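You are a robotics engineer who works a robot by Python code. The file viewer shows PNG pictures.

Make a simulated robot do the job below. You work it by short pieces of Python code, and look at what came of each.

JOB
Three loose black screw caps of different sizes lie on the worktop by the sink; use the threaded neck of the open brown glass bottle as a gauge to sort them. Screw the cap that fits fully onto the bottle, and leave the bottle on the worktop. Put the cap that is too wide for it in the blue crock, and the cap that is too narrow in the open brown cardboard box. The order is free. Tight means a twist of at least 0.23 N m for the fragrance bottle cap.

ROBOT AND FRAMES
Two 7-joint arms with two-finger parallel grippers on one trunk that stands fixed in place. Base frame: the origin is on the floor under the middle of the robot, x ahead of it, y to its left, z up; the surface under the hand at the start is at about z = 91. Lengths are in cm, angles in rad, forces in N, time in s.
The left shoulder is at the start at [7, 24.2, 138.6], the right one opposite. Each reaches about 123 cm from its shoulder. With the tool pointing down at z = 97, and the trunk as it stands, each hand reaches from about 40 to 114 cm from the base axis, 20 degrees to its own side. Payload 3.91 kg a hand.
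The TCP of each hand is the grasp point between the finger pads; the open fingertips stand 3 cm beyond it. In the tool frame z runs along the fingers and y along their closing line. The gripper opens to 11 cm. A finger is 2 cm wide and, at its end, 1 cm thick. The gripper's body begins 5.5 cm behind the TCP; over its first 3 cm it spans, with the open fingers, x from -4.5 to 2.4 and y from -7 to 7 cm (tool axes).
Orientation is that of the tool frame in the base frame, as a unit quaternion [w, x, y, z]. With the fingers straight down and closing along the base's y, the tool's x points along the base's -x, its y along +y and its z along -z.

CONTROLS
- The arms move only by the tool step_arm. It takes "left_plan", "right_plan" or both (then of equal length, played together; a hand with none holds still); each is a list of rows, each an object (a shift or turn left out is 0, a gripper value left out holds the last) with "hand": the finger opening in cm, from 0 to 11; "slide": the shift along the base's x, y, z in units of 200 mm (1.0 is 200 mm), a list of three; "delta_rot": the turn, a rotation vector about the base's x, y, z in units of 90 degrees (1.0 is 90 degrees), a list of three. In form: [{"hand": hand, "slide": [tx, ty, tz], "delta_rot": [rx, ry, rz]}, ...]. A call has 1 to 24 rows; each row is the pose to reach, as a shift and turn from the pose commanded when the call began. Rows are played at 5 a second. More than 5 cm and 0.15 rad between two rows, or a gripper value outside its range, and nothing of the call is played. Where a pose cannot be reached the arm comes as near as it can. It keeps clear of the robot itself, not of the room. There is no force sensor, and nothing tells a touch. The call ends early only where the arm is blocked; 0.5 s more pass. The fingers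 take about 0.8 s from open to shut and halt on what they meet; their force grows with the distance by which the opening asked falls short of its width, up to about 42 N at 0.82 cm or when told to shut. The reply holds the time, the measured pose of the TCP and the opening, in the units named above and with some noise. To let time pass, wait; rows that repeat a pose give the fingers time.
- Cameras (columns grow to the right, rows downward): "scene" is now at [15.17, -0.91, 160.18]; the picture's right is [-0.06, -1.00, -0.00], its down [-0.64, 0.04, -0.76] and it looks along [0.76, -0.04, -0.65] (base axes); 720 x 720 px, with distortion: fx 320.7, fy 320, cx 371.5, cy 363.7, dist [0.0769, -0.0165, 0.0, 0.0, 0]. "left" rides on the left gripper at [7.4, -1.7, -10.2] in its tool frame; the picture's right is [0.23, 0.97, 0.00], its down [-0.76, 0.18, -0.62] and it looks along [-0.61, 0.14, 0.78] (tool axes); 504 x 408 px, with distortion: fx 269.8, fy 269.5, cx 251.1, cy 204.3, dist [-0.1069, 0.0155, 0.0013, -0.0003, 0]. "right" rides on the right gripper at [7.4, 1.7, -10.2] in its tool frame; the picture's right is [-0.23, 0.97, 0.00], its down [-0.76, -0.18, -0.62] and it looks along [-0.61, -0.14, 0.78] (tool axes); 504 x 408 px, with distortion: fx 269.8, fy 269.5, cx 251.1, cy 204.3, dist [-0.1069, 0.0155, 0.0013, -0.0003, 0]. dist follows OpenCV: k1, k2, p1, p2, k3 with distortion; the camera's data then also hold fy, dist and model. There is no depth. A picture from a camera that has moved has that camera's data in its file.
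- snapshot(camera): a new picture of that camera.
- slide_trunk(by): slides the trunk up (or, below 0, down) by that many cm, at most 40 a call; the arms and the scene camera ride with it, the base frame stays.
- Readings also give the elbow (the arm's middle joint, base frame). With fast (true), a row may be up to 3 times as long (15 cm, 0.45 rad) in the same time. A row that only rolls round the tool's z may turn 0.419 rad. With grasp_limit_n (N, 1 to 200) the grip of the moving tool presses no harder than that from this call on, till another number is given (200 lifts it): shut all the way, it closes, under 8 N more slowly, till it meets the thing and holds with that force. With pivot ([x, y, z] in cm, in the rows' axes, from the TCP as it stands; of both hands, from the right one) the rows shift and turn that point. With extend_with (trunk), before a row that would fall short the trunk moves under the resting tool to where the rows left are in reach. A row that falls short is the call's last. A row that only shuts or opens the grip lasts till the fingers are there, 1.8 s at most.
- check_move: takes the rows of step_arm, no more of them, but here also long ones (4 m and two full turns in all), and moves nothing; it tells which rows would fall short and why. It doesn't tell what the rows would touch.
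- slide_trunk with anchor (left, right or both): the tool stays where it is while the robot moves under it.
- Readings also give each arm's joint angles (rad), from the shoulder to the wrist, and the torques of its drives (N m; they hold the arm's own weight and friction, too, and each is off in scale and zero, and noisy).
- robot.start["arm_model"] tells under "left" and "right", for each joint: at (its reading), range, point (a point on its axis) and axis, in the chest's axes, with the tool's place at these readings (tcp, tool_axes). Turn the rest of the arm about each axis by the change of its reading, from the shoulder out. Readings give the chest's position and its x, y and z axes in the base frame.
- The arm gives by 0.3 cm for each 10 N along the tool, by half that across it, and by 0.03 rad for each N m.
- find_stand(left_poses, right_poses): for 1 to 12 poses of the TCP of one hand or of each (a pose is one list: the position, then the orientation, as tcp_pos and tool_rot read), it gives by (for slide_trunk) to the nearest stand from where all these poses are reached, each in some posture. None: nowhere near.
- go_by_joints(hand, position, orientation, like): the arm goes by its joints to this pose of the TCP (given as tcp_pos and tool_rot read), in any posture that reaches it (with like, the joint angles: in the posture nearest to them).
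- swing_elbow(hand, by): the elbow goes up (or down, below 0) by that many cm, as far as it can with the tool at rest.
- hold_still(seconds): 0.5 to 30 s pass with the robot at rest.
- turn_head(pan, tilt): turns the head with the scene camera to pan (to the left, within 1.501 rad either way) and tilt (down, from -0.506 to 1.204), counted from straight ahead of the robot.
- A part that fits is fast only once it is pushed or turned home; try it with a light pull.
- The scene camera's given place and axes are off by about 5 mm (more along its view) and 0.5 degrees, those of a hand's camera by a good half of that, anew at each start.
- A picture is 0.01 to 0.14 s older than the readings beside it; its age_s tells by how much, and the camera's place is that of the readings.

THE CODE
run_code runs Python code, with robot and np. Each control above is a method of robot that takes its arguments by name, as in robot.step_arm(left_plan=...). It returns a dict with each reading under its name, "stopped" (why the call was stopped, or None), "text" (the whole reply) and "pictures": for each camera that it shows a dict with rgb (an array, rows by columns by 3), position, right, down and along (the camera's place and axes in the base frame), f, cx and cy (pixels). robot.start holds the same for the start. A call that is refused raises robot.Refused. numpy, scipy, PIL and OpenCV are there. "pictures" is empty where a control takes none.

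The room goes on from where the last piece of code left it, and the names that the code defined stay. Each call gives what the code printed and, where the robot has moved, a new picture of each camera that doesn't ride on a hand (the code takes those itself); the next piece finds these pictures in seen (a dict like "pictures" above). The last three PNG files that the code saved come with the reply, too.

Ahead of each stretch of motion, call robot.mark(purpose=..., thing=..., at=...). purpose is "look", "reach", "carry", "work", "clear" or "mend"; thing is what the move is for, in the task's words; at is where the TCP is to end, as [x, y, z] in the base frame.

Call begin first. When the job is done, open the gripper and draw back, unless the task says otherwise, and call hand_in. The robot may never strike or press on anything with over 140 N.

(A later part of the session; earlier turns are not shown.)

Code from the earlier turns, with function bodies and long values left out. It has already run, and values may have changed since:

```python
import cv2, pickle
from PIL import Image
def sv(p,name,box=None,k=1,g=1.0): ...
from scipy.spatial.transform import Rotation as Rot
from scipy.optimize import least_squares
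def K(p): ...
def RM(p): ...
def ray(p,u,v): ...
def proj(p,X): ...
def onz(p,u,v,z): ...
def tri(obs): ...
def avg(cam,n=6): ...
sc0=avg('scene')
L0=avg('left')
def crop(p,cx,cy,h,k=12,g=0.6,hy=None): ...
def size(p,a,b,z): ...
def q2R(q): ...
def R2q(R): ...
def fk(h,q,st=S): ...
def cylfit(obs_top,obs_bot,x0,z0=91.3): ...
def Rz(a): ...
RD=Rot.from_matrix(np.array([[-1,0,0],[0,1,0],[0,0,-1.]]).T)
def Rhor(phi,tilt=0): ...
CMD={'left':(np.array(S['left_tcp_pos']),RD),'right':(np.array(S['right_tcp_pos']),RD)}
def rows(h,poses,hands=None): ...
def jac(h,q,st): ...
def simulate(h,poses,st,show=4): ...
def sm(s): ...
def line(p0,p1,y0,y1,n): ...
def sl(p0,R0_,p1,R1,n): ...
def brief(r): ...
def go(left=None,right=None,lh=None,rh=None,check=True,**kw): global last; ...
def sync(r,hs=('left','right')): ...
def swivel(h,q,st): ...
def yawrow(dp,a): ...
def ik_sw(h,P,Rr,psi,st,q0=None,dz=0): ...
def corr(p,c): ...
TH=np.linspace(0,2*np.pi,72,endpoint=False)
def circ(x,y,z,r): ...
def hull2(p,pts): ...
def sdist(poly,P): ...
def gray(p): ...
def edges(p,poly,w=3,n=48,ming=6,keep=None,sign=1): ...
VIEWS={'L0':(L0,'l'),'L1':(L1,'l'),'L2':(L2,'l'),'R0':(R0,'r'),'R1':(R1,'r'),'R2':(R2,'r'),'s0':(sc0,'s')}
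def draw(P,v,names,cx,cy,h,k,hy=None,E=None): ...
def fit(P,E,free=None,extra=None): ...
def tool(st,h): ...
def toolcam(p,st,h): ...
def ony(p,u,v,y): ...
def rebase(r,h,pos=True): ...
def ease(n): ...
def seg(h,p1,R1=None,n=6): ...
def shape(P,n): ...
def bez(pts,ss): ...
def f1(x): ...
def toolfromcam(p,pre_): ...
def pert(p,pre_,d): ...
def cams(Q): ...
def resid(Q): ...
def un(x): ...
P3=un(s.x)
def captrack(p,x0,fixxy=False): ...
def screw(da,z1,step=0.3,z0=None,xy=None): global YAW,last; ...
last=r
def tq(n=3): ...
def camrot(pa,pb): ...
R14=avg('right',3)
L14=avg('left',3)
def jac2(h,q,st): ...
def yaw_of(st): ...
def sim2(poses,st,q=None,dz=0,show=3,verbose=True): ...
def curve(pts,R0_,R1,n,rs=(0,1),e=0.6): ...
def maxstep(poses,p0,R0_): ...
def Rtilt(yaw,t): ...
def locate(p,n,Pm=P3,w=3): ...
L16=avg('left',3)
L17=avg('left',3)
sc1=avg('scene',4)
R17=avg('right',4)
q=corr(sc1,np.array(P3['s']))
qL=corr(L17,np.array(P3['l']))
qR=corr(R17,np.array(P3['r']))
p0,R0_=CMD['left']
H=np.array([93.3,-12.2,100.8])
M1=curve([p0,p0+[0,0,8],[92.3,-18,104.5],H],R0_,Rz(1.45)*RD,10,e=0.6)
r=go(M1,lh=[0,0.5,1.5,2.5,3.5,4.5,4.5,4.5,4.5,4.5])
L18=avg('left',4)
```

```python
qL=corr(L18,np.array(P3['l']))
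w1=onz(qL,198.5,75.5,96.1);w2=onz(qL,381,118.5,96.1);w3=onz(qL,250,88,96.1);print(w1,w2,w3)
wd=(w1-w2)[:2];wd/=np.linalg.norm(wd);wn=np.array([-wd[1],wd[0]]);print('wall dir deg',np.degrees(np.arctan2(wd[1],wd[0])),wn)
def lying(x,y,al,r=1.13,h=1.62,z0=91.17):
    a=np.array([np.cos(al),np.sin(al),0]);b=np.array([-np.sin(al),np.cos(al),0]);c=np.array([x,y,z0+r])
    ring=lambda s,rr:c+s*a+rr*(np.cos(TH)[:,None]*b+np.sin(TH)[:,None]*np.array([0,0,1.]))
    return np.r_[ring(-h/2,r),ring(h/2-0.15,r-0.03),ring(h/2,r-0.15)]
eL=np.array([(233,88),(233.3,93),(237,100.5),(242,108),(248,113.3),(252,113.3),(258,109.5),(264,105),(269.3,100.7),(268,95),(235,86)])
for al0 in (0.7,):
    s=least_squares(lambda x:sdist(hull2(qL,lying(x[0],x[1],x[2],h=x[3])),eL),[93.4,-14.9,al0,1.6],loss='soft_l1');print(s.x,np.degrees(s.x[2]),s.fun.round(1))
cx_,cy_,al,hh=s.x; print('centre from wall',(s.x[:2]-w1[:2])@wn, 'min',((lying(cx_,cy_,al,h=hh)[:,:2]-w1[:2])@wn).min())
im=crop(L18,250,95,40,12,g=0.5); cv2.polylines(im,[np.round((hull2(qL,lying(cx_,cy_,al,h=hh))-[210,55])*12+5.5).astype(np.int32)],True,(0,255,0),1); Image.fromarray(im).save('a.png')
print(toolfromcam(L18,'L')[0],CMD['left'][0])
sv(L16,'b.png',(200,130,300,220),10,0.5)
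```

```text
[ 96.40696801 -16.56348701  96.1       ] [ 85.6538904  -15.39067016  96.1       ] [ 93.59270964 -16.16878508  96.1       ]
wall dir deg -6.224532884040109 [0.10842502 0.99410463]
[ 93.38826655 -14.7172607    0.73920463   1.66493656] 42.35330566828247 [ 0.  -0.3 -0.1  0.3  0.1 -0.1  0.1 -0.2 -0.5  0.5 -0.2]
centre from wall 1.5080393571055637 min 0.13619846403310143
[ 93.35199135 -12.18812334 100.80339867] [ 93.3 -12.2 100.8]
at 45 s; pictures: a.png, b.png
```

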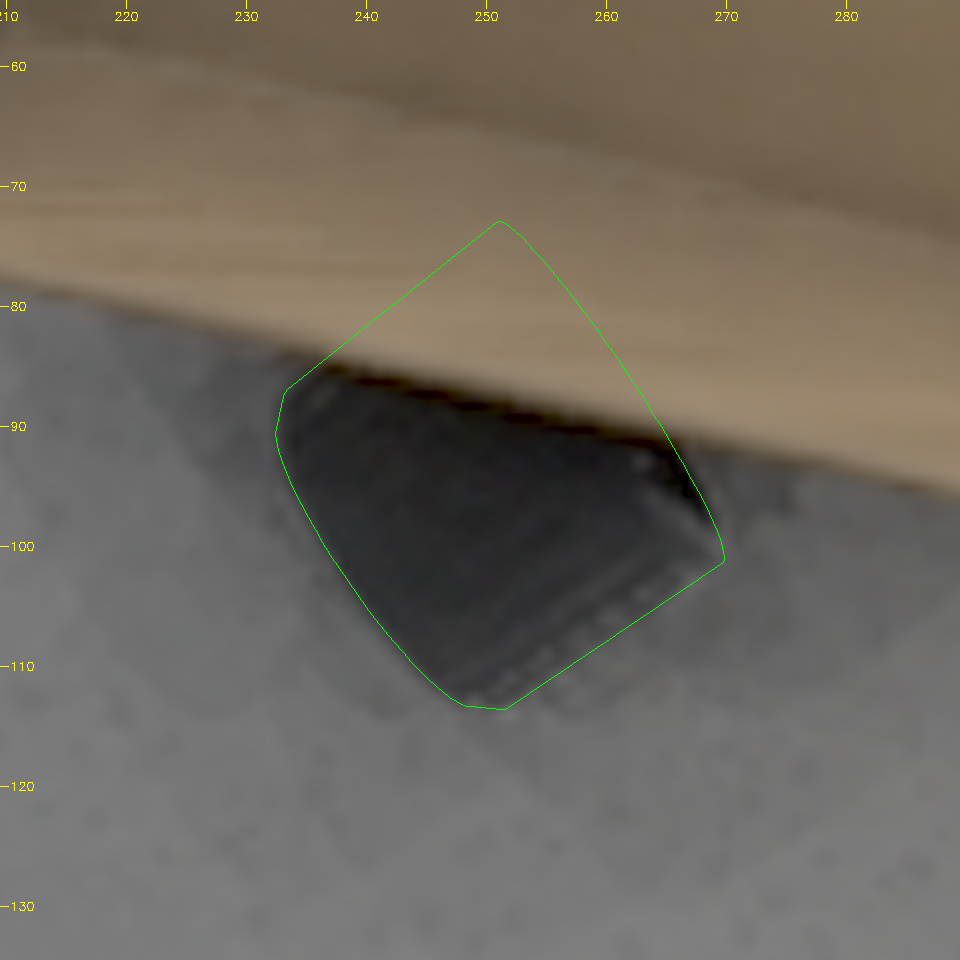

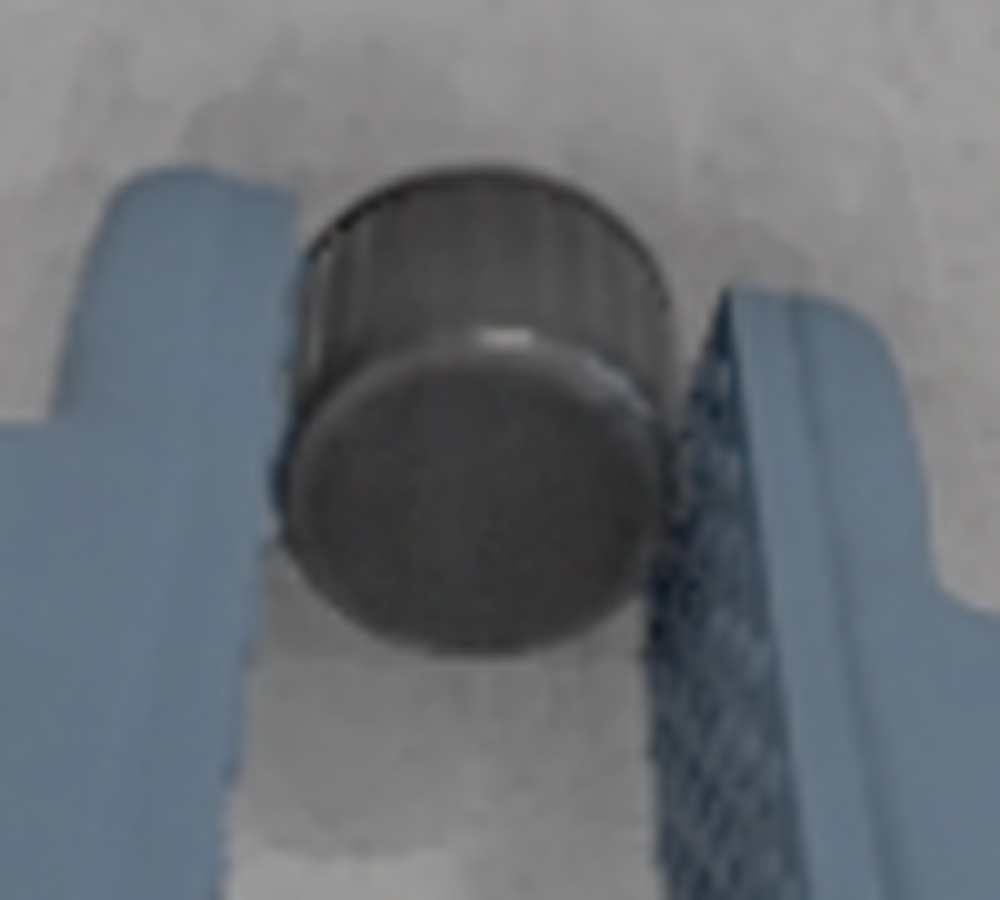

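```python
G=np.r_[np.array([cx_,cy_])+wn*0.24-[0.05,0],94.13]; print(G)
p0,R0_=CMD['left']; Rg=Rz(1.588)*RD
M2=curve([p0,[G[0],G[1]+0.5,99.5],G+[0,0.05,3],G],R0_,Rg,7,rs=(0,0.5),e=0.6); print(np.round([p for p,_ in M2],2))
robot.mark(purpose='mend',thing='the too narrow cap, fallen beside the box',at=[float(v) for v in G])
r=go(M2+[M2[-1]],lh=[4.2,3.9,3.8,3.8,3.8,3.8,3.8,0],grasp_limit_n=6)
L19=avg('left',3)
Image.fromarray(crop(L19,250,170,70,7,hy=60,g=0.5)).save('b.png')
```

```text
[ 93.36428856 -14.47867559  94.13      ]
[[ 93.32 -12.65 100.42]
 [ 93.34 -13.24  99.72]
 [ 93.35 -13.78  98.71]
 [ 93.36 -14.16  97.45]
 [ 93.36 -14.37  96.12]
 [ 93.36 -14.45  94.93]
 [ 93.36 -14.48  94.13]]
t 48.3 stopped None
left [93.51, -14.47, 94.12] err [ 0.15  0.01 -0.01] [0.004 0.001 0.001] w 2.78 
   q [1.52, -0.035, -2.093, 0.904, -1.278, 1.133, -0.665] tq [62.17, -1.5, 16.4, -5.15, 0.41, -0.6, -0.19] elb [60.98, 19.0, 133.92]
right [54.43, -27.94, 101.02] err [0.12 0.22 0.09] [-0.001  0.004  0.003] w 7.99 
   q [-0.283, 1.119, -0.278, 2.22, 2.452, -0.255, 1.511] tq [4.01, 30.42, 12.13, 11.0, 0.15, -0.19, -0.27] elb [3.57, -72.5, 114.04]
chest [1.08, -0.54, 138.51]
at 48 s; pictures: scene, b.png
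```

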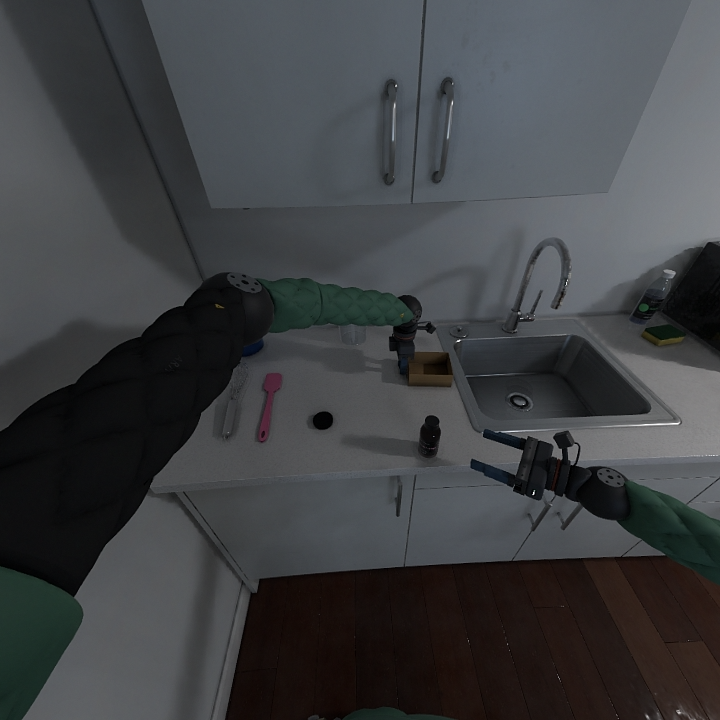

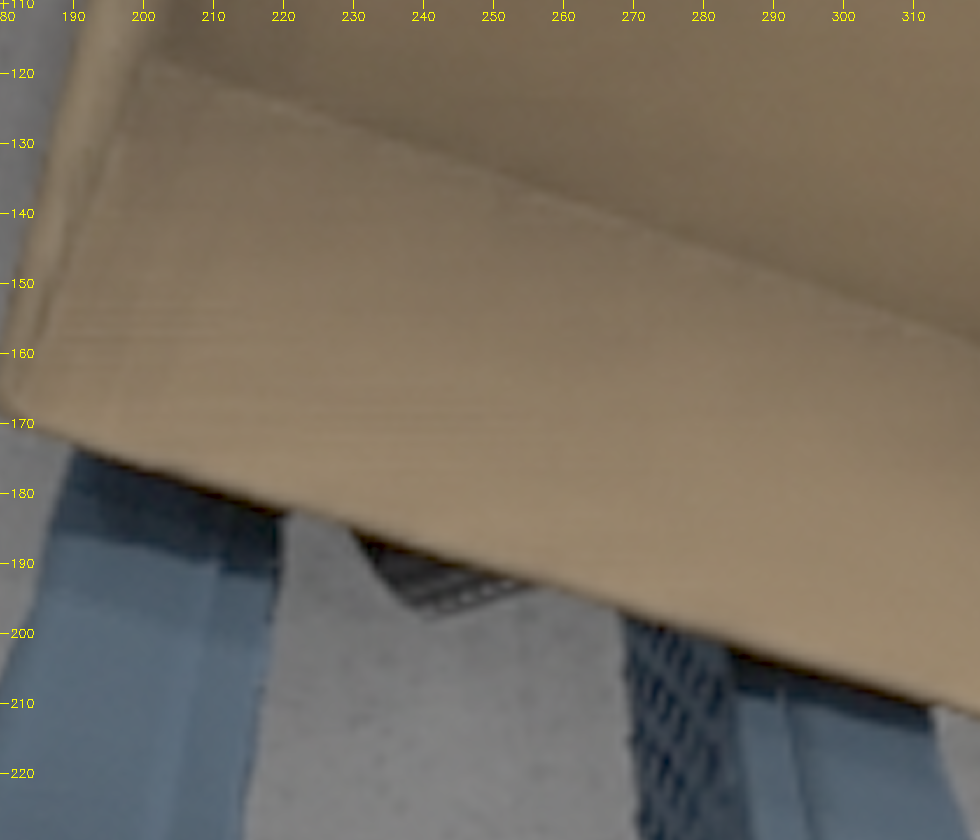

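```python
r=robot.hold_still(seconds=1.5); print(r['t'],r['left_grip_width'])
L20=avg('left',3)
Image.fromarray(np.hstack([crop(L19,245,195,35,8,hy=25,g=0.5),crop(L20,245,195,35,8,hy=25,g=0.5)])).save('b.png')
```

```text
49.8 2.78
at 50 s; pictures: scene, b.png
```

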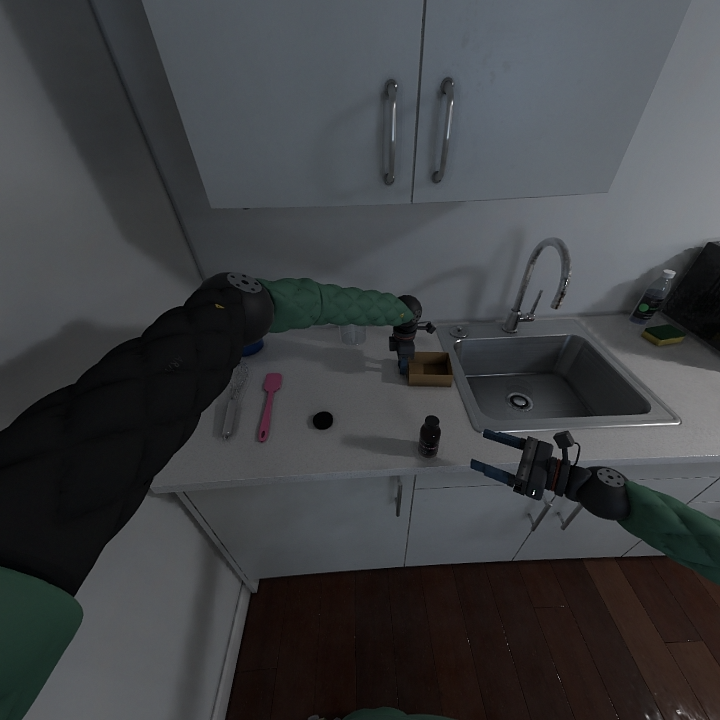

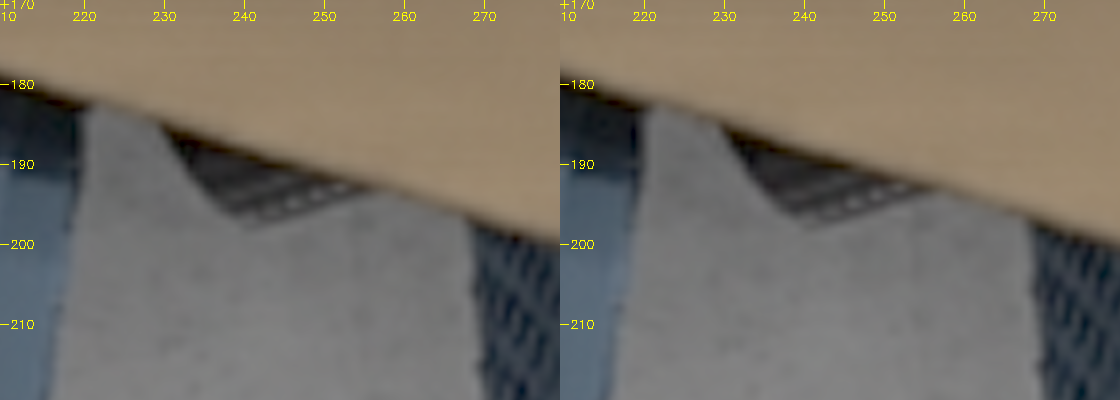

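```python
p0,R0_=CMD['left']
W=[(93.38,-14.42,94.7),(93.38,-14.33,95.9),(93.38,-14.3,97.4),(93.35,-14.35,98.9),(93.2,-14.8,100.1),(92.8,-16.0,100.7),(92.2,-17.6,100.8),(91.6,-19.2,100.4),(91.1,-20.6,99.5),(90.8,-21.5,98.2),(90.6,-21.9,96.7),(90.5,-22.0,95.4),(90.5,-22.0,94.6)]
robot.mark(purpose='carry',thing='the too narrow cap, into the brown cardboard box',at=list(W[-1]))
r=go([(np.array(w),R0_) for w in W])
L21=avg('left',3); sv(L21,'b.png',None,2,0.55)
```

```text
t 52.9 stopped None
left [90.5, -21.92, 94.63] err [0.   0.08 0.03] [0.004 0.001 0.001] w 2.78 
   q [1.508, -0.127, -2.07, 0.873, -1.293, 1.155, -0.595] tq [62.12, -2.77, 16.3, -5.09, 0.44, -0.59, -0.24] elb [59.73, 14.09, 133.56]
right [54.42, -27.96, 101.03] err [0.11 0.2  0.1 ] [-0.     0.002  0.002] w 7.99 
   q [-0.281, 1.119, -0.279, 2.222, 2.452, -0.253, 1.513] tq [4.71, 29.44, 11.78, 11.32, 0.13, -0.12, -0.24] elb [3.57, -72.5, 114.04]
chest [1.09, -0.74, 138.53]
at 53 s; pictures: scene, b.png
```

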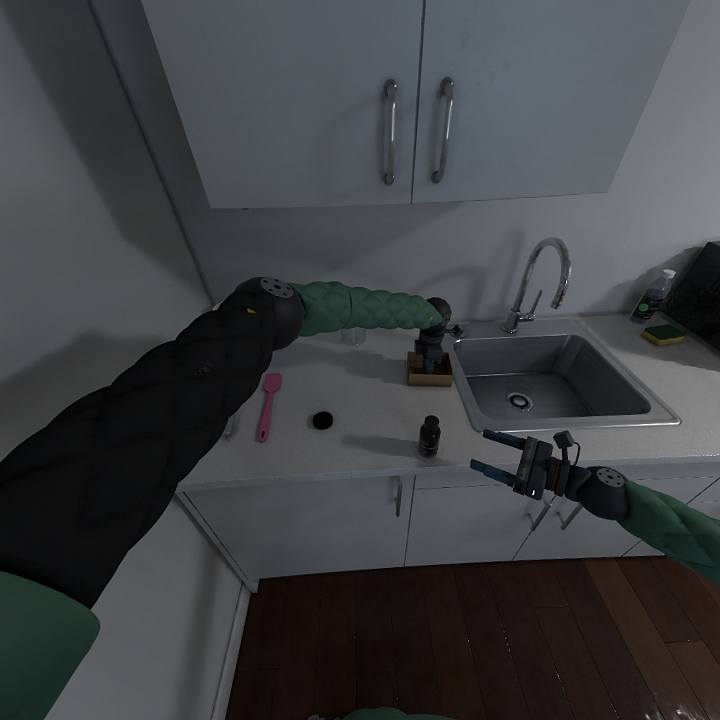

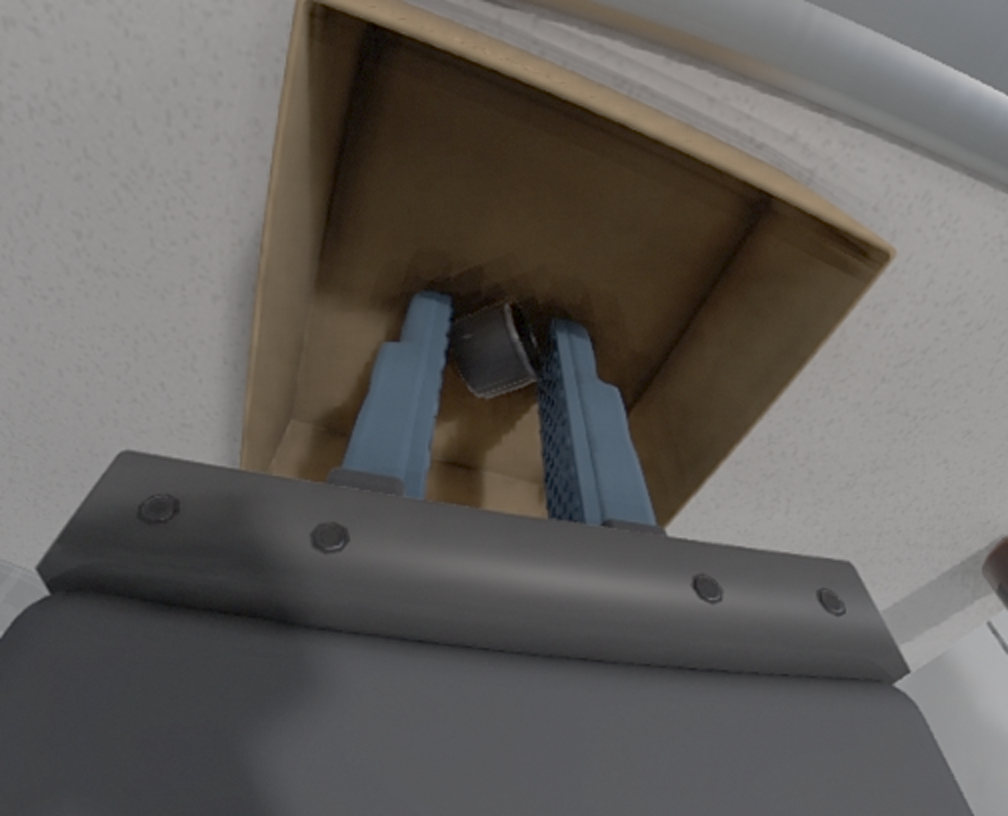

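```python
qs=corr(sc0,np.array(P3['s']))
Image.fromarray(crop(L14,465,350,40,10,hy=50)).save('a.png')
Image.fromarray(crop(R14,272,16,30,14,hy=16)).save('b.png')
print('glass',onz(qs,355,344,91.17),[onz(qs,352,292,z).round(1) for z in (106,108,110,112)])
print(cylfit([(qs,u,v) for u,v in [(212.4,309),(217,314.5),(228,316.3),(240,314.7),(250,308.7),(253.7,303),(248,297.7),(238,296.6),(225,299.3),(216,304)]],
 [(qs,u,v) for u,v in [(231,352.7),(241,355.3),(252,353.5),(260,349),(263.6,344)]]+[(corr(L0,np.array(P3['l'])),u,v) for u,v in [(315.5,252),(321,242),(331,237),(341,235.5)]],[110,38,107,6,6],z0=91.3))
p0,R0_=CMD['left']
OUT=[(p0+[0,0,z],R0_) for z in (0,1.2,3.2,5.4,7.2)]
def graspG(Rb,s=0.3,gap=0.15,c=(73.45,9.85)):
    M=Rb.as_matrix(); hx=M[:,0].copy(); hx[2]=0; hx/=np.linalg.norm(hx)   # horizontal, toward the camera side (the low corner)
    corner=np.array([c[0],c[1],91.17+gap])+hx*s
    return corner-M@np.array([0.96,0,2.88])
for yaw,t in ((1.75,0.5),(1.9,0.55),(2.1,0.55)):
    Rb=Rtilt(yaw,t); zb=Rb.as_matrix()[:,2]; G=graspG(Rb); print('yaw',yaw,'tilt',t,'z',zb.round(2),G.round(2))
    pre=G-4*zb+[0,0,1]
    Cc=curve([OUT[-1][0],OUT[-1][0]+[-1,3,5],pre-7*zb,pre],R0_,Rb,12,rs=(0.0,0.85))
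    qC=sim2(OUT+Cc+curve([pre,G],Rb,Rb,4),last,show=50)
    HV=np.array([109.7,38.2,113.0]); Rc=Rz(1.57)*RD
    D=curve([G,G+[2,-2,11],[106,4,117],[111.5,20,113.5],HV],Rb,Rc,24,rs=(0.4,1.0),e=0.5)
    print(maxstep(D,G,Rb))
    qD=sim2(D+curve([HV,HV-[0,0,9.5]],Rc,Rot.from_rotvec([0,-0.04,0])*Rc,4),last,qC,show=4)
```

```text
glass [108.17548502   0.36194295  91.17      ] [array([119. ,   0.5, 106. ]), array([115.2,   0.5, 108. ]), array([111.3,   0.4, 110. ]), array([107.5,   0.4, 112. ])]
(array([109.95,  38.57, 107.12,   6.17,   5.63]), array([ 0.01, -0.08,  0.  ,  0.23, -0.24,  0.02,  0.13,  0.13, -0.11, -0.09,  0.16, -0.06, -0.06, -0.05,  0.11, -0.22,  0.1 ,  0.04, -0.03]))
yaw 1.75 tilt 0.5 z [-0.09  0.47 -0.88] [73.6   9.03 94.31]
20 [73.6  9.  94.3] [ 1.67  0.31 -2.24  1.64 -1.56  1.42 -0.09] elb [ 59.3  37.5 141.6] wr [ 75.   0. 111.] psi 58 err 0.00
max elbow y 37.5
(np.float64(3.4545293168624243), 0.036859356007136704)
3 [76.7  8.1 99.6] [ 1.72  0.3  -2.21  1.6  -1.51  1.47 -0.15] elb [ 59.2  37.  144.4] wr [ 78.  -1. 116.] psi 59 err 0.00
7 [ 85.9   7.9 106.3] [ 1.75  0.26 -2.16  1.39 -1.45  1.55 -0.35] elb [ 59.5  34.6 146.3] wr [ 88.  -1. 123.] psi 59 err 0.00
11 [ 98.   11.2 111.5] [ 1.73  0.21 -2.11  1.04 -1.42  1.55 -0.66] elb [ 60.1  32.1 145.2] wr [ 99.   4. 129.] psi 60 err 0.00
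15 [106.7  19.3 113.5] [ 1.66  0.2  -2.05  0.7  -1.38  1.5  -1.01] elb [ 60.4  31.5 142. ] wr [107.  14. 132.] psi 63 err 0.00
19 [109.8  29.7 113.4] [ 1.61  0.26 -1.99  0.51 -1.32  1.46 -1.29] elb [ 60.   34.5 139.5] wr [110.  27. 132.] psi 67 err 0.00
23 [109.7  38.2 113. ] [ 1.59  0.35 -1.92  0.45 -1.25  1.44 -1.49] elb [ 59.   38.9 138.3] wr [110.  38. 132.] psi 71 err 0.00
27 [109.7  38.2 103.5] [ 1.49  0.33 -1.92  0.42 -1.26  1.31 -1.5 ] elb [ 58.9  38.1 133.1] wr [109.  38. 122.] psi 70 err 0.00
max elbow y 39.1
yaw 1.9 tilt 0.55 z [-0.17  0.49 -0.85] [73.77  8.92 94.28]
20 [73.8  8.9 94.3] [ 1.65  0.29 -2.23  1.59 -1.48  1.48  0.  ] elb [ 59.5  36.5 140.8] wr [ 77.  -0. 110.] psi 59 err 0.00
max elbow y 36.5
(np.float64(3.444030754573572), 0.04439211057447243)
3 [76.8  8.  99.5] [ 1.7   0.28 -2.2   1.55 -1.44  1.53 -0.06] elb [ 59.5  36.  143.6] wr [ 80.  -1. 116.] psi 59 err 0.00
7 [ 86.    7.8 106.3] [ 1.74  0.23 -2.16  1.32 -1.39  1.62 -0.25] elb [ 59.8  33.3 145.5] wr [ 89.  -2. 123.] psi 58 err 0.00
11 [ 98.   11.2 111.5] [ 1.71  0.18 -2.12  0.97 -1.39  1.62 -0.58] elb [ 60.4  30.5 144.5] wr [101.   3. 129.] psi 59 err 0.00
15 [106.7  19.2 113.5] [ 1.65  0.17 -2.07  0.65 -1.37  1.55 -0.96] elb [ 60.7  30.  141.5] wr [108.  14. 132.] psi 62 err 0.00
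19 [109.8  29.7 113.4] [ 1.61  0.24 -2.    0.48 -1.32  1.48 -1.26] elb [ 60.2  33.5 139.3] wr [110.  27. 132.] psi 66 err 0.00
23 [109.7  38.2 113. ] [ 1.59  0.34 -1.92  0.45 -1.25  1.44 -1.49] elb [ 59.   38.9 138.3] wr [110.  38. 132.] psi 70 err 0.00
27 [109.7  38.2 103.5] [ 1.49  0.33 -1.92  0.42 -1.26  1.31 -1.5 ] elb [ 58.9  38.1 133.1] wr [109.  38. 122.] psi 70 err 0.00
max elbow y 39.1
yaw 2.1 tilt 0.55 z [-0.26  0.45 -0.85] [73.95  9.   94.28]
20 [73.9  9.  94.3] [ 1.63  0.31 -2.2   1.55 -1.4   1.5   0.12] elb [ 59.4  37.3 139.8] wr [ 79.   0. 110.] psi 60 err 0.00
max elbow y 37.3
(np.float64(3.4283734740031226), 0.05271607056342281)
3 [77.   8.1 99.5] [ 1.68  0.29 -2.17  1.5  -1.36  1.56  0.07] elb [ 59.4  36.6 142.4] wr [ 82.  -0. 116.] psi 60 err 0.00
7 [ 86.2   7.9 106.3] [ 1.71  0.23 -2.14  1.27 -1.31  1.66 -0.11] elb [ 60.   33.4 144.3] wr [ 91.  -1. 123.] psi 60 err 0.00
11 [ 98.1  11.2 111.5] [ 1.7   0.16 -2.13  0.91 -1.31  1.66 -0.48] elb [ 60.6  29.5 143.8] wr [102.   4. 129.] psi 59 err 0.00
15 [106.7  19.3 113.5] [ 1.64  0.15 -2.08  0.58 -1.32  1.59 -0.9 ] elb [ 60.9  28.5 140.8] wr [109.  14. 132.] psi 61 err 0.00
19 [109.8  29.7 113.4] [ 1.6   0.22 -2.02  0.44 -1.29  1.5  -1.24] elb [ 60.4  32.5 138.9] wr [111.  27. 132.] psi 65 err 0.00
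23 [109.7  38.2 113. ] [ 1.59  0.34 -1.94  0.45 -1.23  1.43 -1.49] elb [ 59.   38.8 138.5] wr [110.  38. 132.] psi 69 err 0.00
27 [109.7  38.2 103.5] [ 1.49  0.33 -1.94  0.42 -1.23  1.3  -1.5 ] elb [ 58.9  38.1 133.3] wr [109.  38. 122.] psi 68 err 0.00
max elbow y 39.0
at 53 s; pictures: a.png, b.png
```

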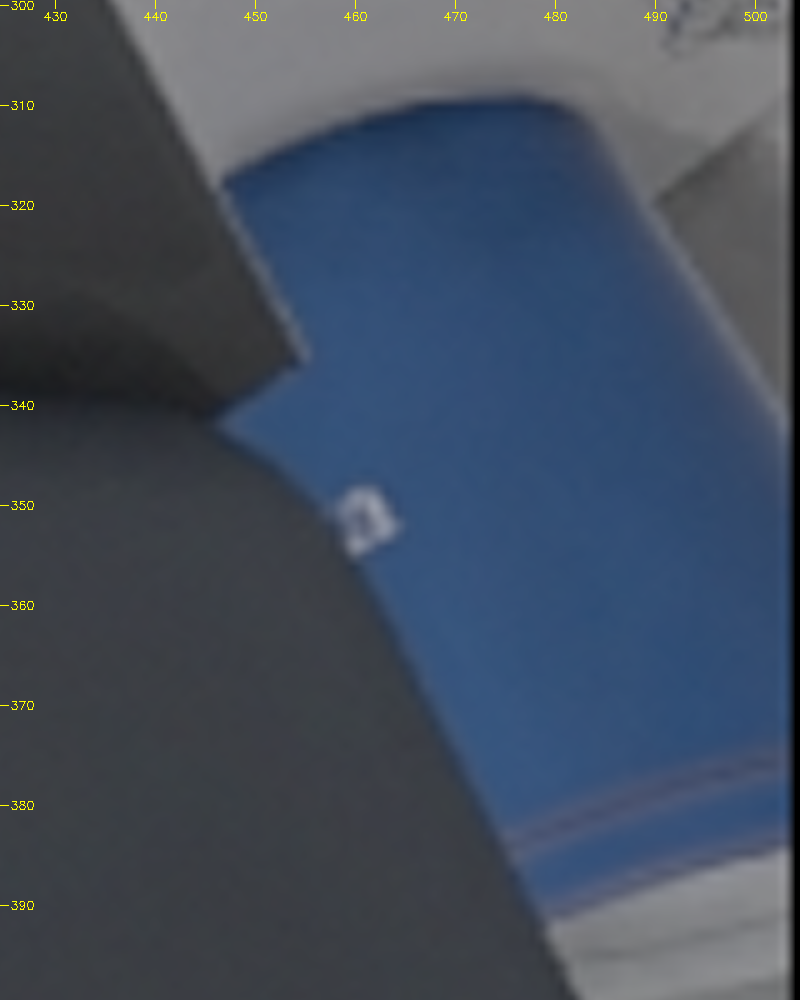

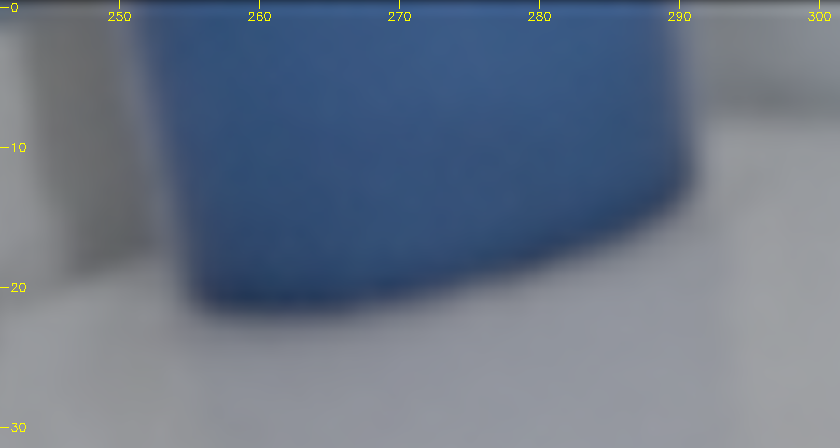

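```python
robot.mark(purpose='clear',thing='the too narrow cap in the cardboard box',at=[float(v) for v in OUT[-1][0]])
r=go([OUT[0]]+OUT,lh=[4.3]*6)
L22=robot.snapshot(camera='left')['pictures']['left']; sv(L22,'a.png',None,1.5,0.55)
assert not r['stopped']
Rb=Rtilt(1.75,0.5); zb=Rb.as_matrix()[:,2]; G=graspG(Rb); pre=G-3.5*zb+[0,0,0.8]
p0,R0_=CMD['left']
Cc=curve([p0,p0+[-2,5,3],pre-6*zb,pre],R0_,Rb,13,rs=(0.0,0.8),e=0.5); print(maxstep(Cc,p0,R0_)); sim2(Cc,last,show=4)
robot.mark(purpose='reach',thing='the too wide black screw cap',at=[float(v) for v in G])
r=go(Cc,lh=np.minimum(7.2,np.linspace(4.6,8,13)))
if r['stopped']: sync(r,('left',))
L23=avg('left',3); VIEWS['L23']=(L23,'l')
print(locate(L23,'big'), toolfromcam(L23,'L')[0],CMD['left'][0])
Image.fromarray(draw(P3,'L23',['big'],250,165,100,5,hy=80)).save('b.png')
```

```text
t 54.7 stopped None
left [90.5, -21.93, 101.85] err [0.   0.07 0.05] [-0.003  0.003 -0.   ] w 4.25 
   q [1.607, -0.096, -2.058, 0.955, -1.241, 1.19, -0.574] tq [61.7, -0.99, 16.56, -4.65, 0.5, -0.53, -0.03] elb [60.3, 15.83, 138.54]
right [54.41, -27.95, 101.03] err [0.1  0.21 0.1 ] [-0.     0.002  0.002] w 7.99 
   q [-0.281, 1.122, -0.278, 2.224, 2.452, -0.251, 1.515] tq [4.86, 30.19, 12.24, 10.37, 0.18, -0.2, -0.26] elb [3.46, -72.53, 114.15]
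chest [1.14, -0.74, 138.46]
(np.float64(4.287678718317651), 0.05048715361015008)
3 [ 86.8 -15.1 103.3] [ 1.68 -0.02 -2.1   1.15 -1.3   1.32 -0.41] elb [ 60.8  19.7 142.5] wr [ 87. -19. 122.] psi 60 err 0.00
7 [ 78.5  -1.2 102.3] [ 1.79  0.16 -2.23  1.52 -1.36  1.35 -0.2 ] elb [ 60.   29.7 147.9] wr [ 80.  -8. 120.] psi 54 err 0.00
11 [74.1  6.9 98.9] [ 1.74  0.28 -2.24  1.65 -1.48  1.44 -0.1 ] elb [ 59.3  35.9 145.4] wr [ 76.  -2. 116.] psi 57 err 0.00
12 [73.9  7.4 98.2] [ 1.73  0.29 -2.24  1.66 -1.5   1.44 -0.1 ] elb [ 59.3  36.4 144.8] wr [ 76.  -2. 115.] psi 57 err 0.00
max elbow y 36.4
t 57.8 stopped None
left [73.86, 7.32, 98.16] err [-0.04 -0.05 -0.02] [ 0.002  0.001 -0.001] w 7.15 
   q [1.702, 0.3, -2.206, 1.655, -1.532, 1.464, -0.084] tq [56.8, -0.04, 18.25, -1.78, 0.15, -0.18, 0.01] elb [59.24, 37.07, 143.63]
right [54.44, -27.96, 101.0] err [0.13 0.2  0.07] [-0.     0.002  0.002] w 7.99 
   q [-0.286, 1.114, -0.274, 2.215, 2.454, -0.262, 1.508] tq [4.58, 30.51, 11.85, 10.81, 0.15, -0.08, -0.24] elb [3.42, -72.18, 113.98]
chest [1.12, -0.41, 138.65]
(array([73.35008671,  9.81910617]), np.float64(0.33429823618754695), 60) [73.7701256   7.22762746 98.31993912] [73.89851265  7.37403978 98.17922526]
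at 58 s; pictures: scene, a.png, b.png
```

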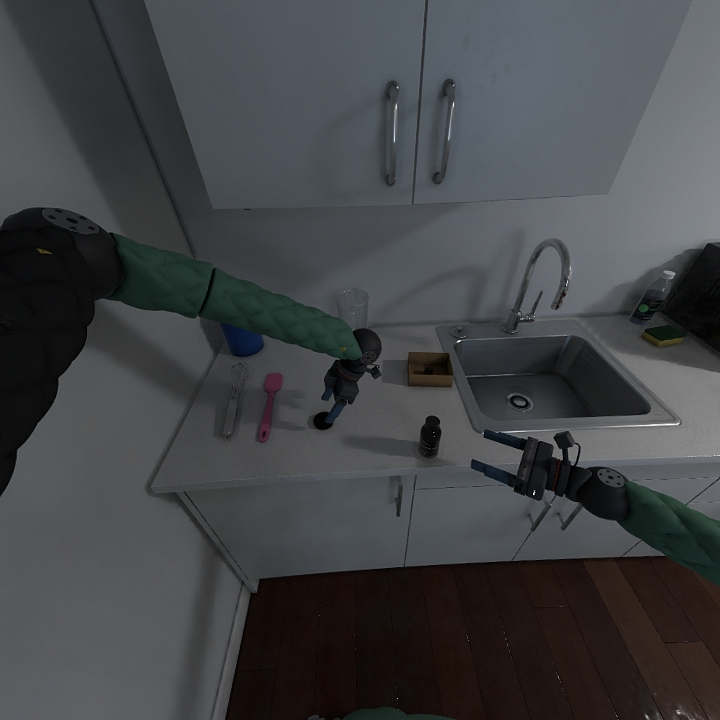

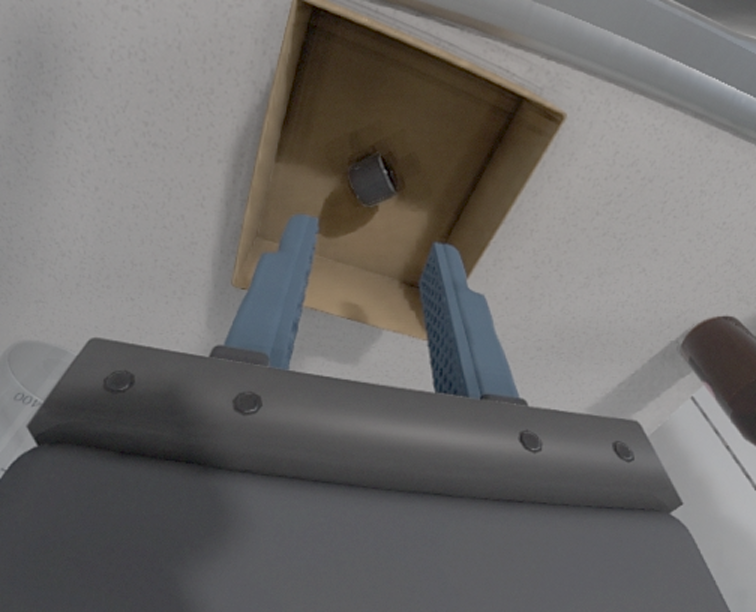

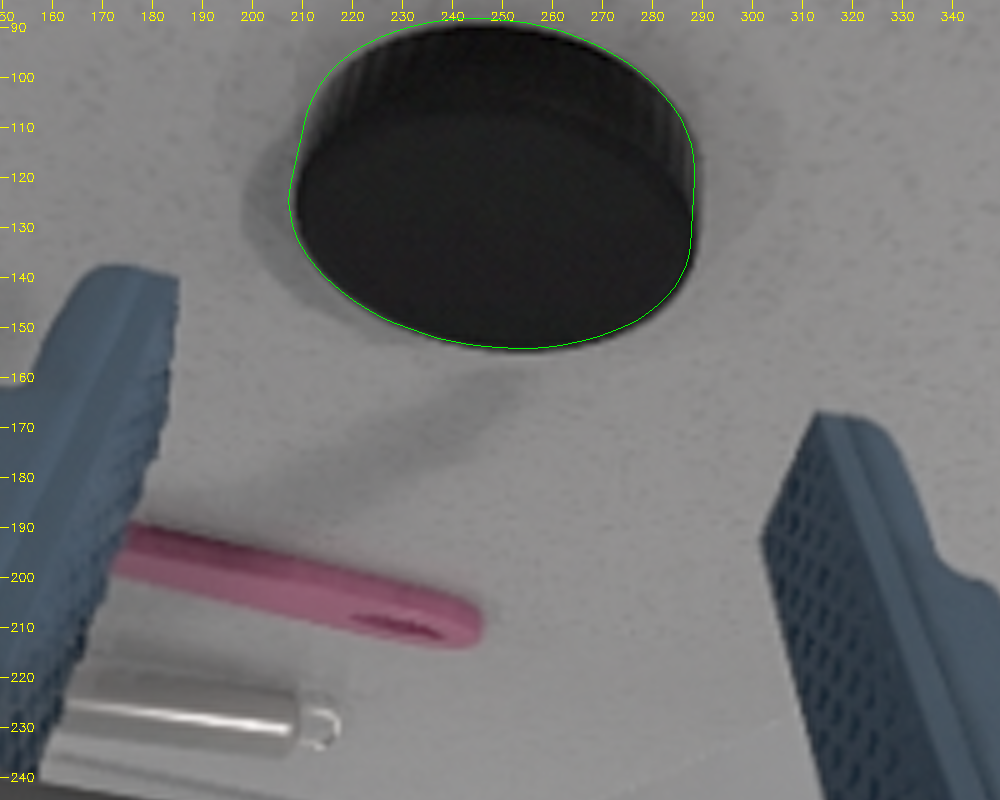

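```python
G=graspG(Rb,s=0.3,gap=0.13,c=(73.47,9.92)); print(G)
g=seg('left',G,n=5)
r=go(g+[g[-1]],lh=[7.2,7,6.8,6.6,6.6,0],grasp_limit_n=10)
L24=avg('left',3)
r2=robot.hold_still(seconds=0.5); print(r2['left_grip_width'])
L25=avg('left',3); R25=avg('right',3)
Image.fromarray(np.hstack([crop(L24,250,170,80,4,hy=70,g=0.5),crop(L25,250,170,80,4,hy=70,g=0.5)])).save('b.png')
Image.fromarray(crop(R25,225,65,40,10,hy=30,g=0.6)).save('c.png')
```

```text
[73.61941766  9.09515775 94.2876863 ]
t 60.4 stopped None
left [73.68, 9.08, 94.28] err [ 0.06 -0.02 -0.01] [ 0.006  0.    -0.001] w 5.4 
   q [1.658, 0.311, -2.232, 1.639, -1.578, 1.431, -0.086] tq [56.2, -0.69, 18.87, -1.29, 0.29, -0.36, -0.2] elb [59.43, 37.88, 141.32]
right [54.42, -27.94, 101.02] err [0.11 0.22 0.09] [-0.     0.002  0.002] w 7.99 
   q [-0.284, 1.114, -0.274, 2.215, 2.454, -0.262, 1.51] tq [4.3, 30.5, 11.71, 10.64, 0.2, -0.1, -0.31] elb [3.5, -72.49, 114.07]
chest [1.11, -0.4, 138.65]
5.4
at 61 s; pictures: scene, b.png, c.png
```

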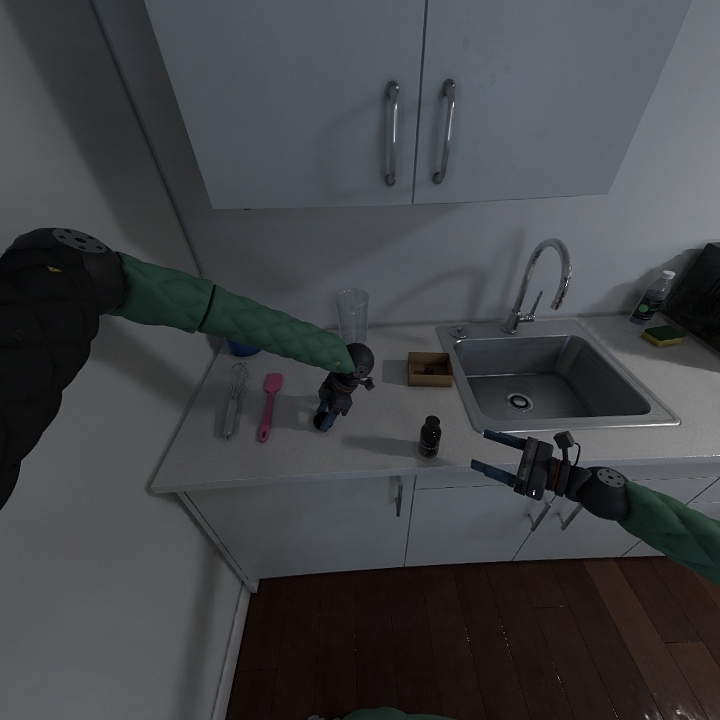

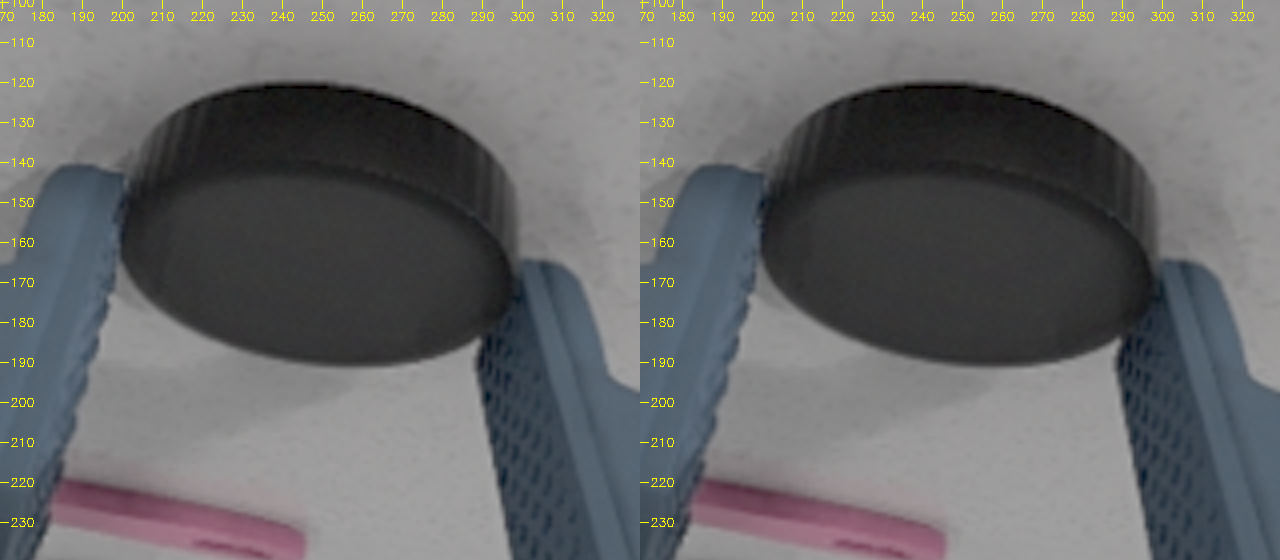

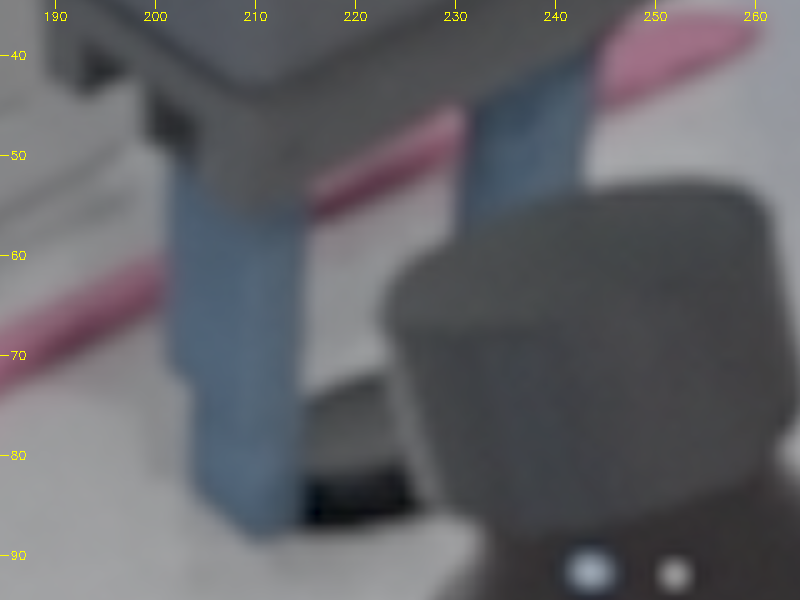

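```python
def clear(poses,st):
    q=None; out=[]
    q0=np.array(st['left_joint angles'],float); off=np.array(st['left_tcp_pos'])-fk('left',q0,st)[0]
    for k,(P,Rr) in enumerate(poses):
        q=sim2([(P,Rr)],st,q,verbose=False); pts=fk('left',q,st)[2]; e=pts[3]; w=pts[5]+off
        def dcab(X):
            return min(np.linalg.norm([max(0,xf-X[0]),max(0,X[1]-(23.9+(xf-80)*0.375+1)),max(0,(142.87-0.2515*(xf-84))-X[2])]) for xf in (80,84,88,90))
        cab=min(min(dcab(e+(w-e)*s)-4.3 for s in np.linspace(0,1,25)),dcab(w)-7)
        M=Rr.as_matrix(); body=[P+M@np.array(v) for v in [(9.5,y,z) for y in(-4,1) for z in(-8,-12)]+[(x,y,-5.5) for x in(-4.5,2.4) for y in(-7,7)]+[(3.3,0,1.6),(-1.6,0,4.2),(0,4,3),(0,-4,3)]]
        dcyl=lambda X,c,r_,zt:np.hypot(max(0,np.hypot(X[0]-c[0],X[1]-c[1])-r_),max(0,X[2]-zt))
        out.append((k,*P.round(1),round(q[3],2),round(e[1],1),round(cab,1),round(min(dcyl(X,(112,0.4),5.2,110.5) for X in body),1),round(min(dcyl(X,(109.9,38.5),6.3,107.1) for X in body),1),round(119.3-max(X[0] for X in body),1)))
    print('k x y z q4 elbow_y cabinet glass crock backwall'); print(np.array(out))
    return q
HV=np.array([109.9,38.4,112.8]); Rc=Rz(1.57)*RD
p0,R0_=CMD['left']
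D=curve([p0,p0+[1,-1.5,9],[98,7,102],[109.5,16,115],[110,30,113.5],HV],R0_,Rc,24,rs=(0.45,1.0),e=0.5)
print(maxstep(D,p0,R0_)); clear(D,last)
ins=curve([HV,HV-[0,0,9.3]],Rc,Rot.from_rotvec([0,-0.03,0])*Rc,4)
print(robot.check_move(left_plan=rows('left',D[1::2]+ins))['text'])
```

```text
(np.float64(3.6193242096377265), 0.04021020655324)
k x y z q4 elbow_y cabinet glass crock backwall
[[  0.    73.9    8.9   95.3    1.64  38.1   15.2   25.6   33.6   37.7 ]
 [  1.    74.4    8.7   96.4    1.63  38.    14.7   25.    33.3   37.1 ]
 [  2.    75.4    8.6   97.5    1.62  37.8   14.    24.    32.7   36.1 ]
 [  3.    76.9    8.5   98.6    1.59  37.5   13.2   22.6   31.8   34.7 ]
 [  4.    78.9    8.4   99.7    1.54  37.1   12.2   20.6   30.5   32.7 ]
 [  5.    81.3    8.6  100.8    1.49  36.5   11.1   18.3   28.8   30.3 ]
 [  6.    84.1    8.9  102.     1.42  35.8    9.9   15.6   26.9   27.5 ]
 [  7.    87.1    9.4  103.1    1.34  35.     8.7   12.8   24.9   24.4 ]
 [  8.    90.3   10.3  104.4    1.25  34.1    7.5   10.2   22.9   21.2 ]
 [  9.    93.5   11.4  105.6    1.15  33.2    6.4    7.1   20.9   18.1 ]
 [ 10.    96.6   12.8  106.9    1.05  32.4    5.5    4.2   19.    15.  ]
 [ 11.    99.4   14.5  108.2    0.96  32.3    4.7    2.2   16.7   12.2 ]
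 [ 12.   101.9   16.5  109.3    0.88  32.3    4.     2.7   14.3    9.7 ]
 [ 13.   104.1   18.7  110.4    0.8   32.3    3.5    4.5   11.6    7.6 ]
 [ 14.   105.9   21.1  111.3    0.73  32.5    3.2    6.8    8.9    5.9 ]
 [ 15.   107.2   23.5  112.     0.66  32.9    2.7    9.4    6.4    4.6 ]
 [ 16.   108.3   26.   112.6    0.61  33.4    2.4   12.     4.2    3.7 ]
 [ 17.   109.    28.4  112.9    0.56  34.1    2.2   14.4    2.5    3.  ]
 [ 18.   109.4   30.6  113.1    0.52  34.9    2.4   16.8    2.1    2.6 ]
 [ 19.   109.7   32.7  113.1    0.49  35.7    2.5   19.     2.1    2.4 ]
 [ 20.   109.8   34.5  113.1    0.47  36.5    3.1   21.     2.     2.3 ]
 [ 21.   109.9   36.1  113.     0.45  37.2    4.2   22.7    1.8    2.3 ]
 [ 22.   109.9   37.4  112.9    0.43  37.7    5.4   24.3    1.6    2.3 ]
 [ 23.   109.9   38.4  112.8    0.4   38.1    6.7   25.5    1.5    2.4 ]]
every row is in reach
at 61 s; pictures: scene
```

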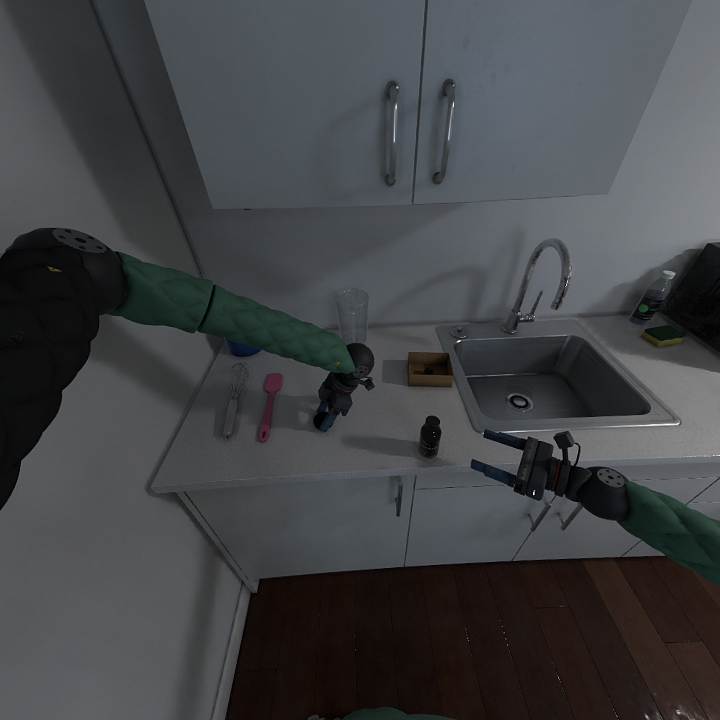

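```python
D=curve([p0,p0+[1,-1.8,9],[98,11,100],[106,25,113],[109.8,32,114.3],HV],R0_,Rc,24,rs=(0.45,1.0),e=0.5)
print(maxstep(D,p0,R0_)); clear(D,last)
robot.mark(purpose='carry',thing='the too wide cap, into the blue crock',at=[109.9,38.4,103.5])
r=go(D[:4])
L26=avg('left',3)
Image.fromarray(np.hstack([crop(L25,250,170,80,4,hy=70,g=0.5),crop(L26,250,170,80,4,hy=70,g=0.5)])).save('b.png')
```

```text
(np.float64(3.6825243109477457), 0.04021020655324)
k x y z q4 elbow_y cabinet glass crock backwall
[[  0.    73.9    8.9   95.3    1.64  38.    15.2   25.6   33.6   37.7 ]
 [  1.    74.4    8.8   96.3    1.63  38.    14.7   25.1   33.3   37.1 ]
 [  2.    75.4    8.8   97.4    1.62  37.9   14.    24.1   32.6   36.2 ]
 [  3.    76.9    8.9   98.4    1.59  37.8   13.3   22.7   31.5   34.7 ]
 [  4.    78.8    9.2   99.3    1.55  37.6   12.4   20.9   30.    32.8 ]
 [  5.    81.1    9.8  100.3    1.5   37.4   11.4   18.7   28.    30.5 ]
 [  6.    83.8   10.6  101.3    1.44  37.2   10.4   16.4   25.7   27.8 ]
 [  7.    86.7   11.8  102.3    1.36  36.8    9.2   13.8   23.1   24.9 ]
 [  8.    89.7   13.2  103.4    1.29  36.5    8.1   10.7   20.5   21.9 ]
 [  9.    92.7   14.9  104.5    1.2   36.1    7.1    7.7   17.8   18.9 ]
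 [ 10.    95.6   16.8  105.8    1.12  35.8    6.1    5.5   15.4   16.  ]
 [ 11.    98.3   18.9  107.     1.04  36.1    5.2    5.2   13.1   13.3 ]
 [ 12.   100.7   21.1  108.3    0.96  36.4    4.7    5.9   10.3   11.  ]
 [ 13.   102.8   23.3  109.5    0.89  36.6    4.2    7.6    7.7    8.9 ]
 [ 14.   104.6   25.4  110.5    0.82  36.8    3.7    9.9    5.3    7.2 ]
 [ 15.   106.1   27.5  111.5    0.75  36.9    3.1   12.4    3.     5.8 ]
 [ 16.   107.3   29.5  112.2    0.68  37.     2.6   14.8    1.6    4.7 ]
 [ 17.   108.2   31.3  112.7    0.62  37.1    2.7   16.9    1.9    3.8 ]
 [ 18.   108.8   32.9  113.     0.57  37.2    2.7   18.8    2.1    3.2 ]
 [ 19.   109.3   34.4  113.2    0.53  37.3    2.8   20.5    2.2    2.8 ]
 [ 20.   109.6   35.6  113.2    0.49  37.5    3.5   22.     2.1    2.6 ]
 [ 21.   109.8   36.7  113.1    0.45  37.7    4.4   23.4    1.9    2.4 ]
 [ 22.   109.9   37.6  113.     0.43  37.9    5.5   24.5    1.7    2.4 ]
 [ 23.   109.9   38.4  112.8    0.4   38.1    6.7   25.5    1.5    2.4 ]]
t 62.1 stopped None
left [76.84, 8.84, 98.5] err [-0.02 -0.03  0.13] [ 0.005  0.002 -0.001] w 5.4 
   q [1.695, 0.311, -2.199, 1.593, -1.539, 1.473, -0.152] tq [56.7, -0.99, 18.85, -2.68, 0.15, -0.04, -0.06] elb [59.19, 37.92, 143.28]
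right [54.44, -27.94, 101.01] err [0.13 0.22 0.08] [-0.001  0.004  0.003] w 7.99 
   q [-0.286, 1.114, -0.274, 2.215, 2.454, -0.262, 1.51] tq [3.93, 30.58, 12.49, 11.07, 0.18, -0.13, -0.32] elb [3.5, -72.49, 114.07]
chest [1.14, -0.4, 138.65]
at 62 s; pictures: scene, b.png
```

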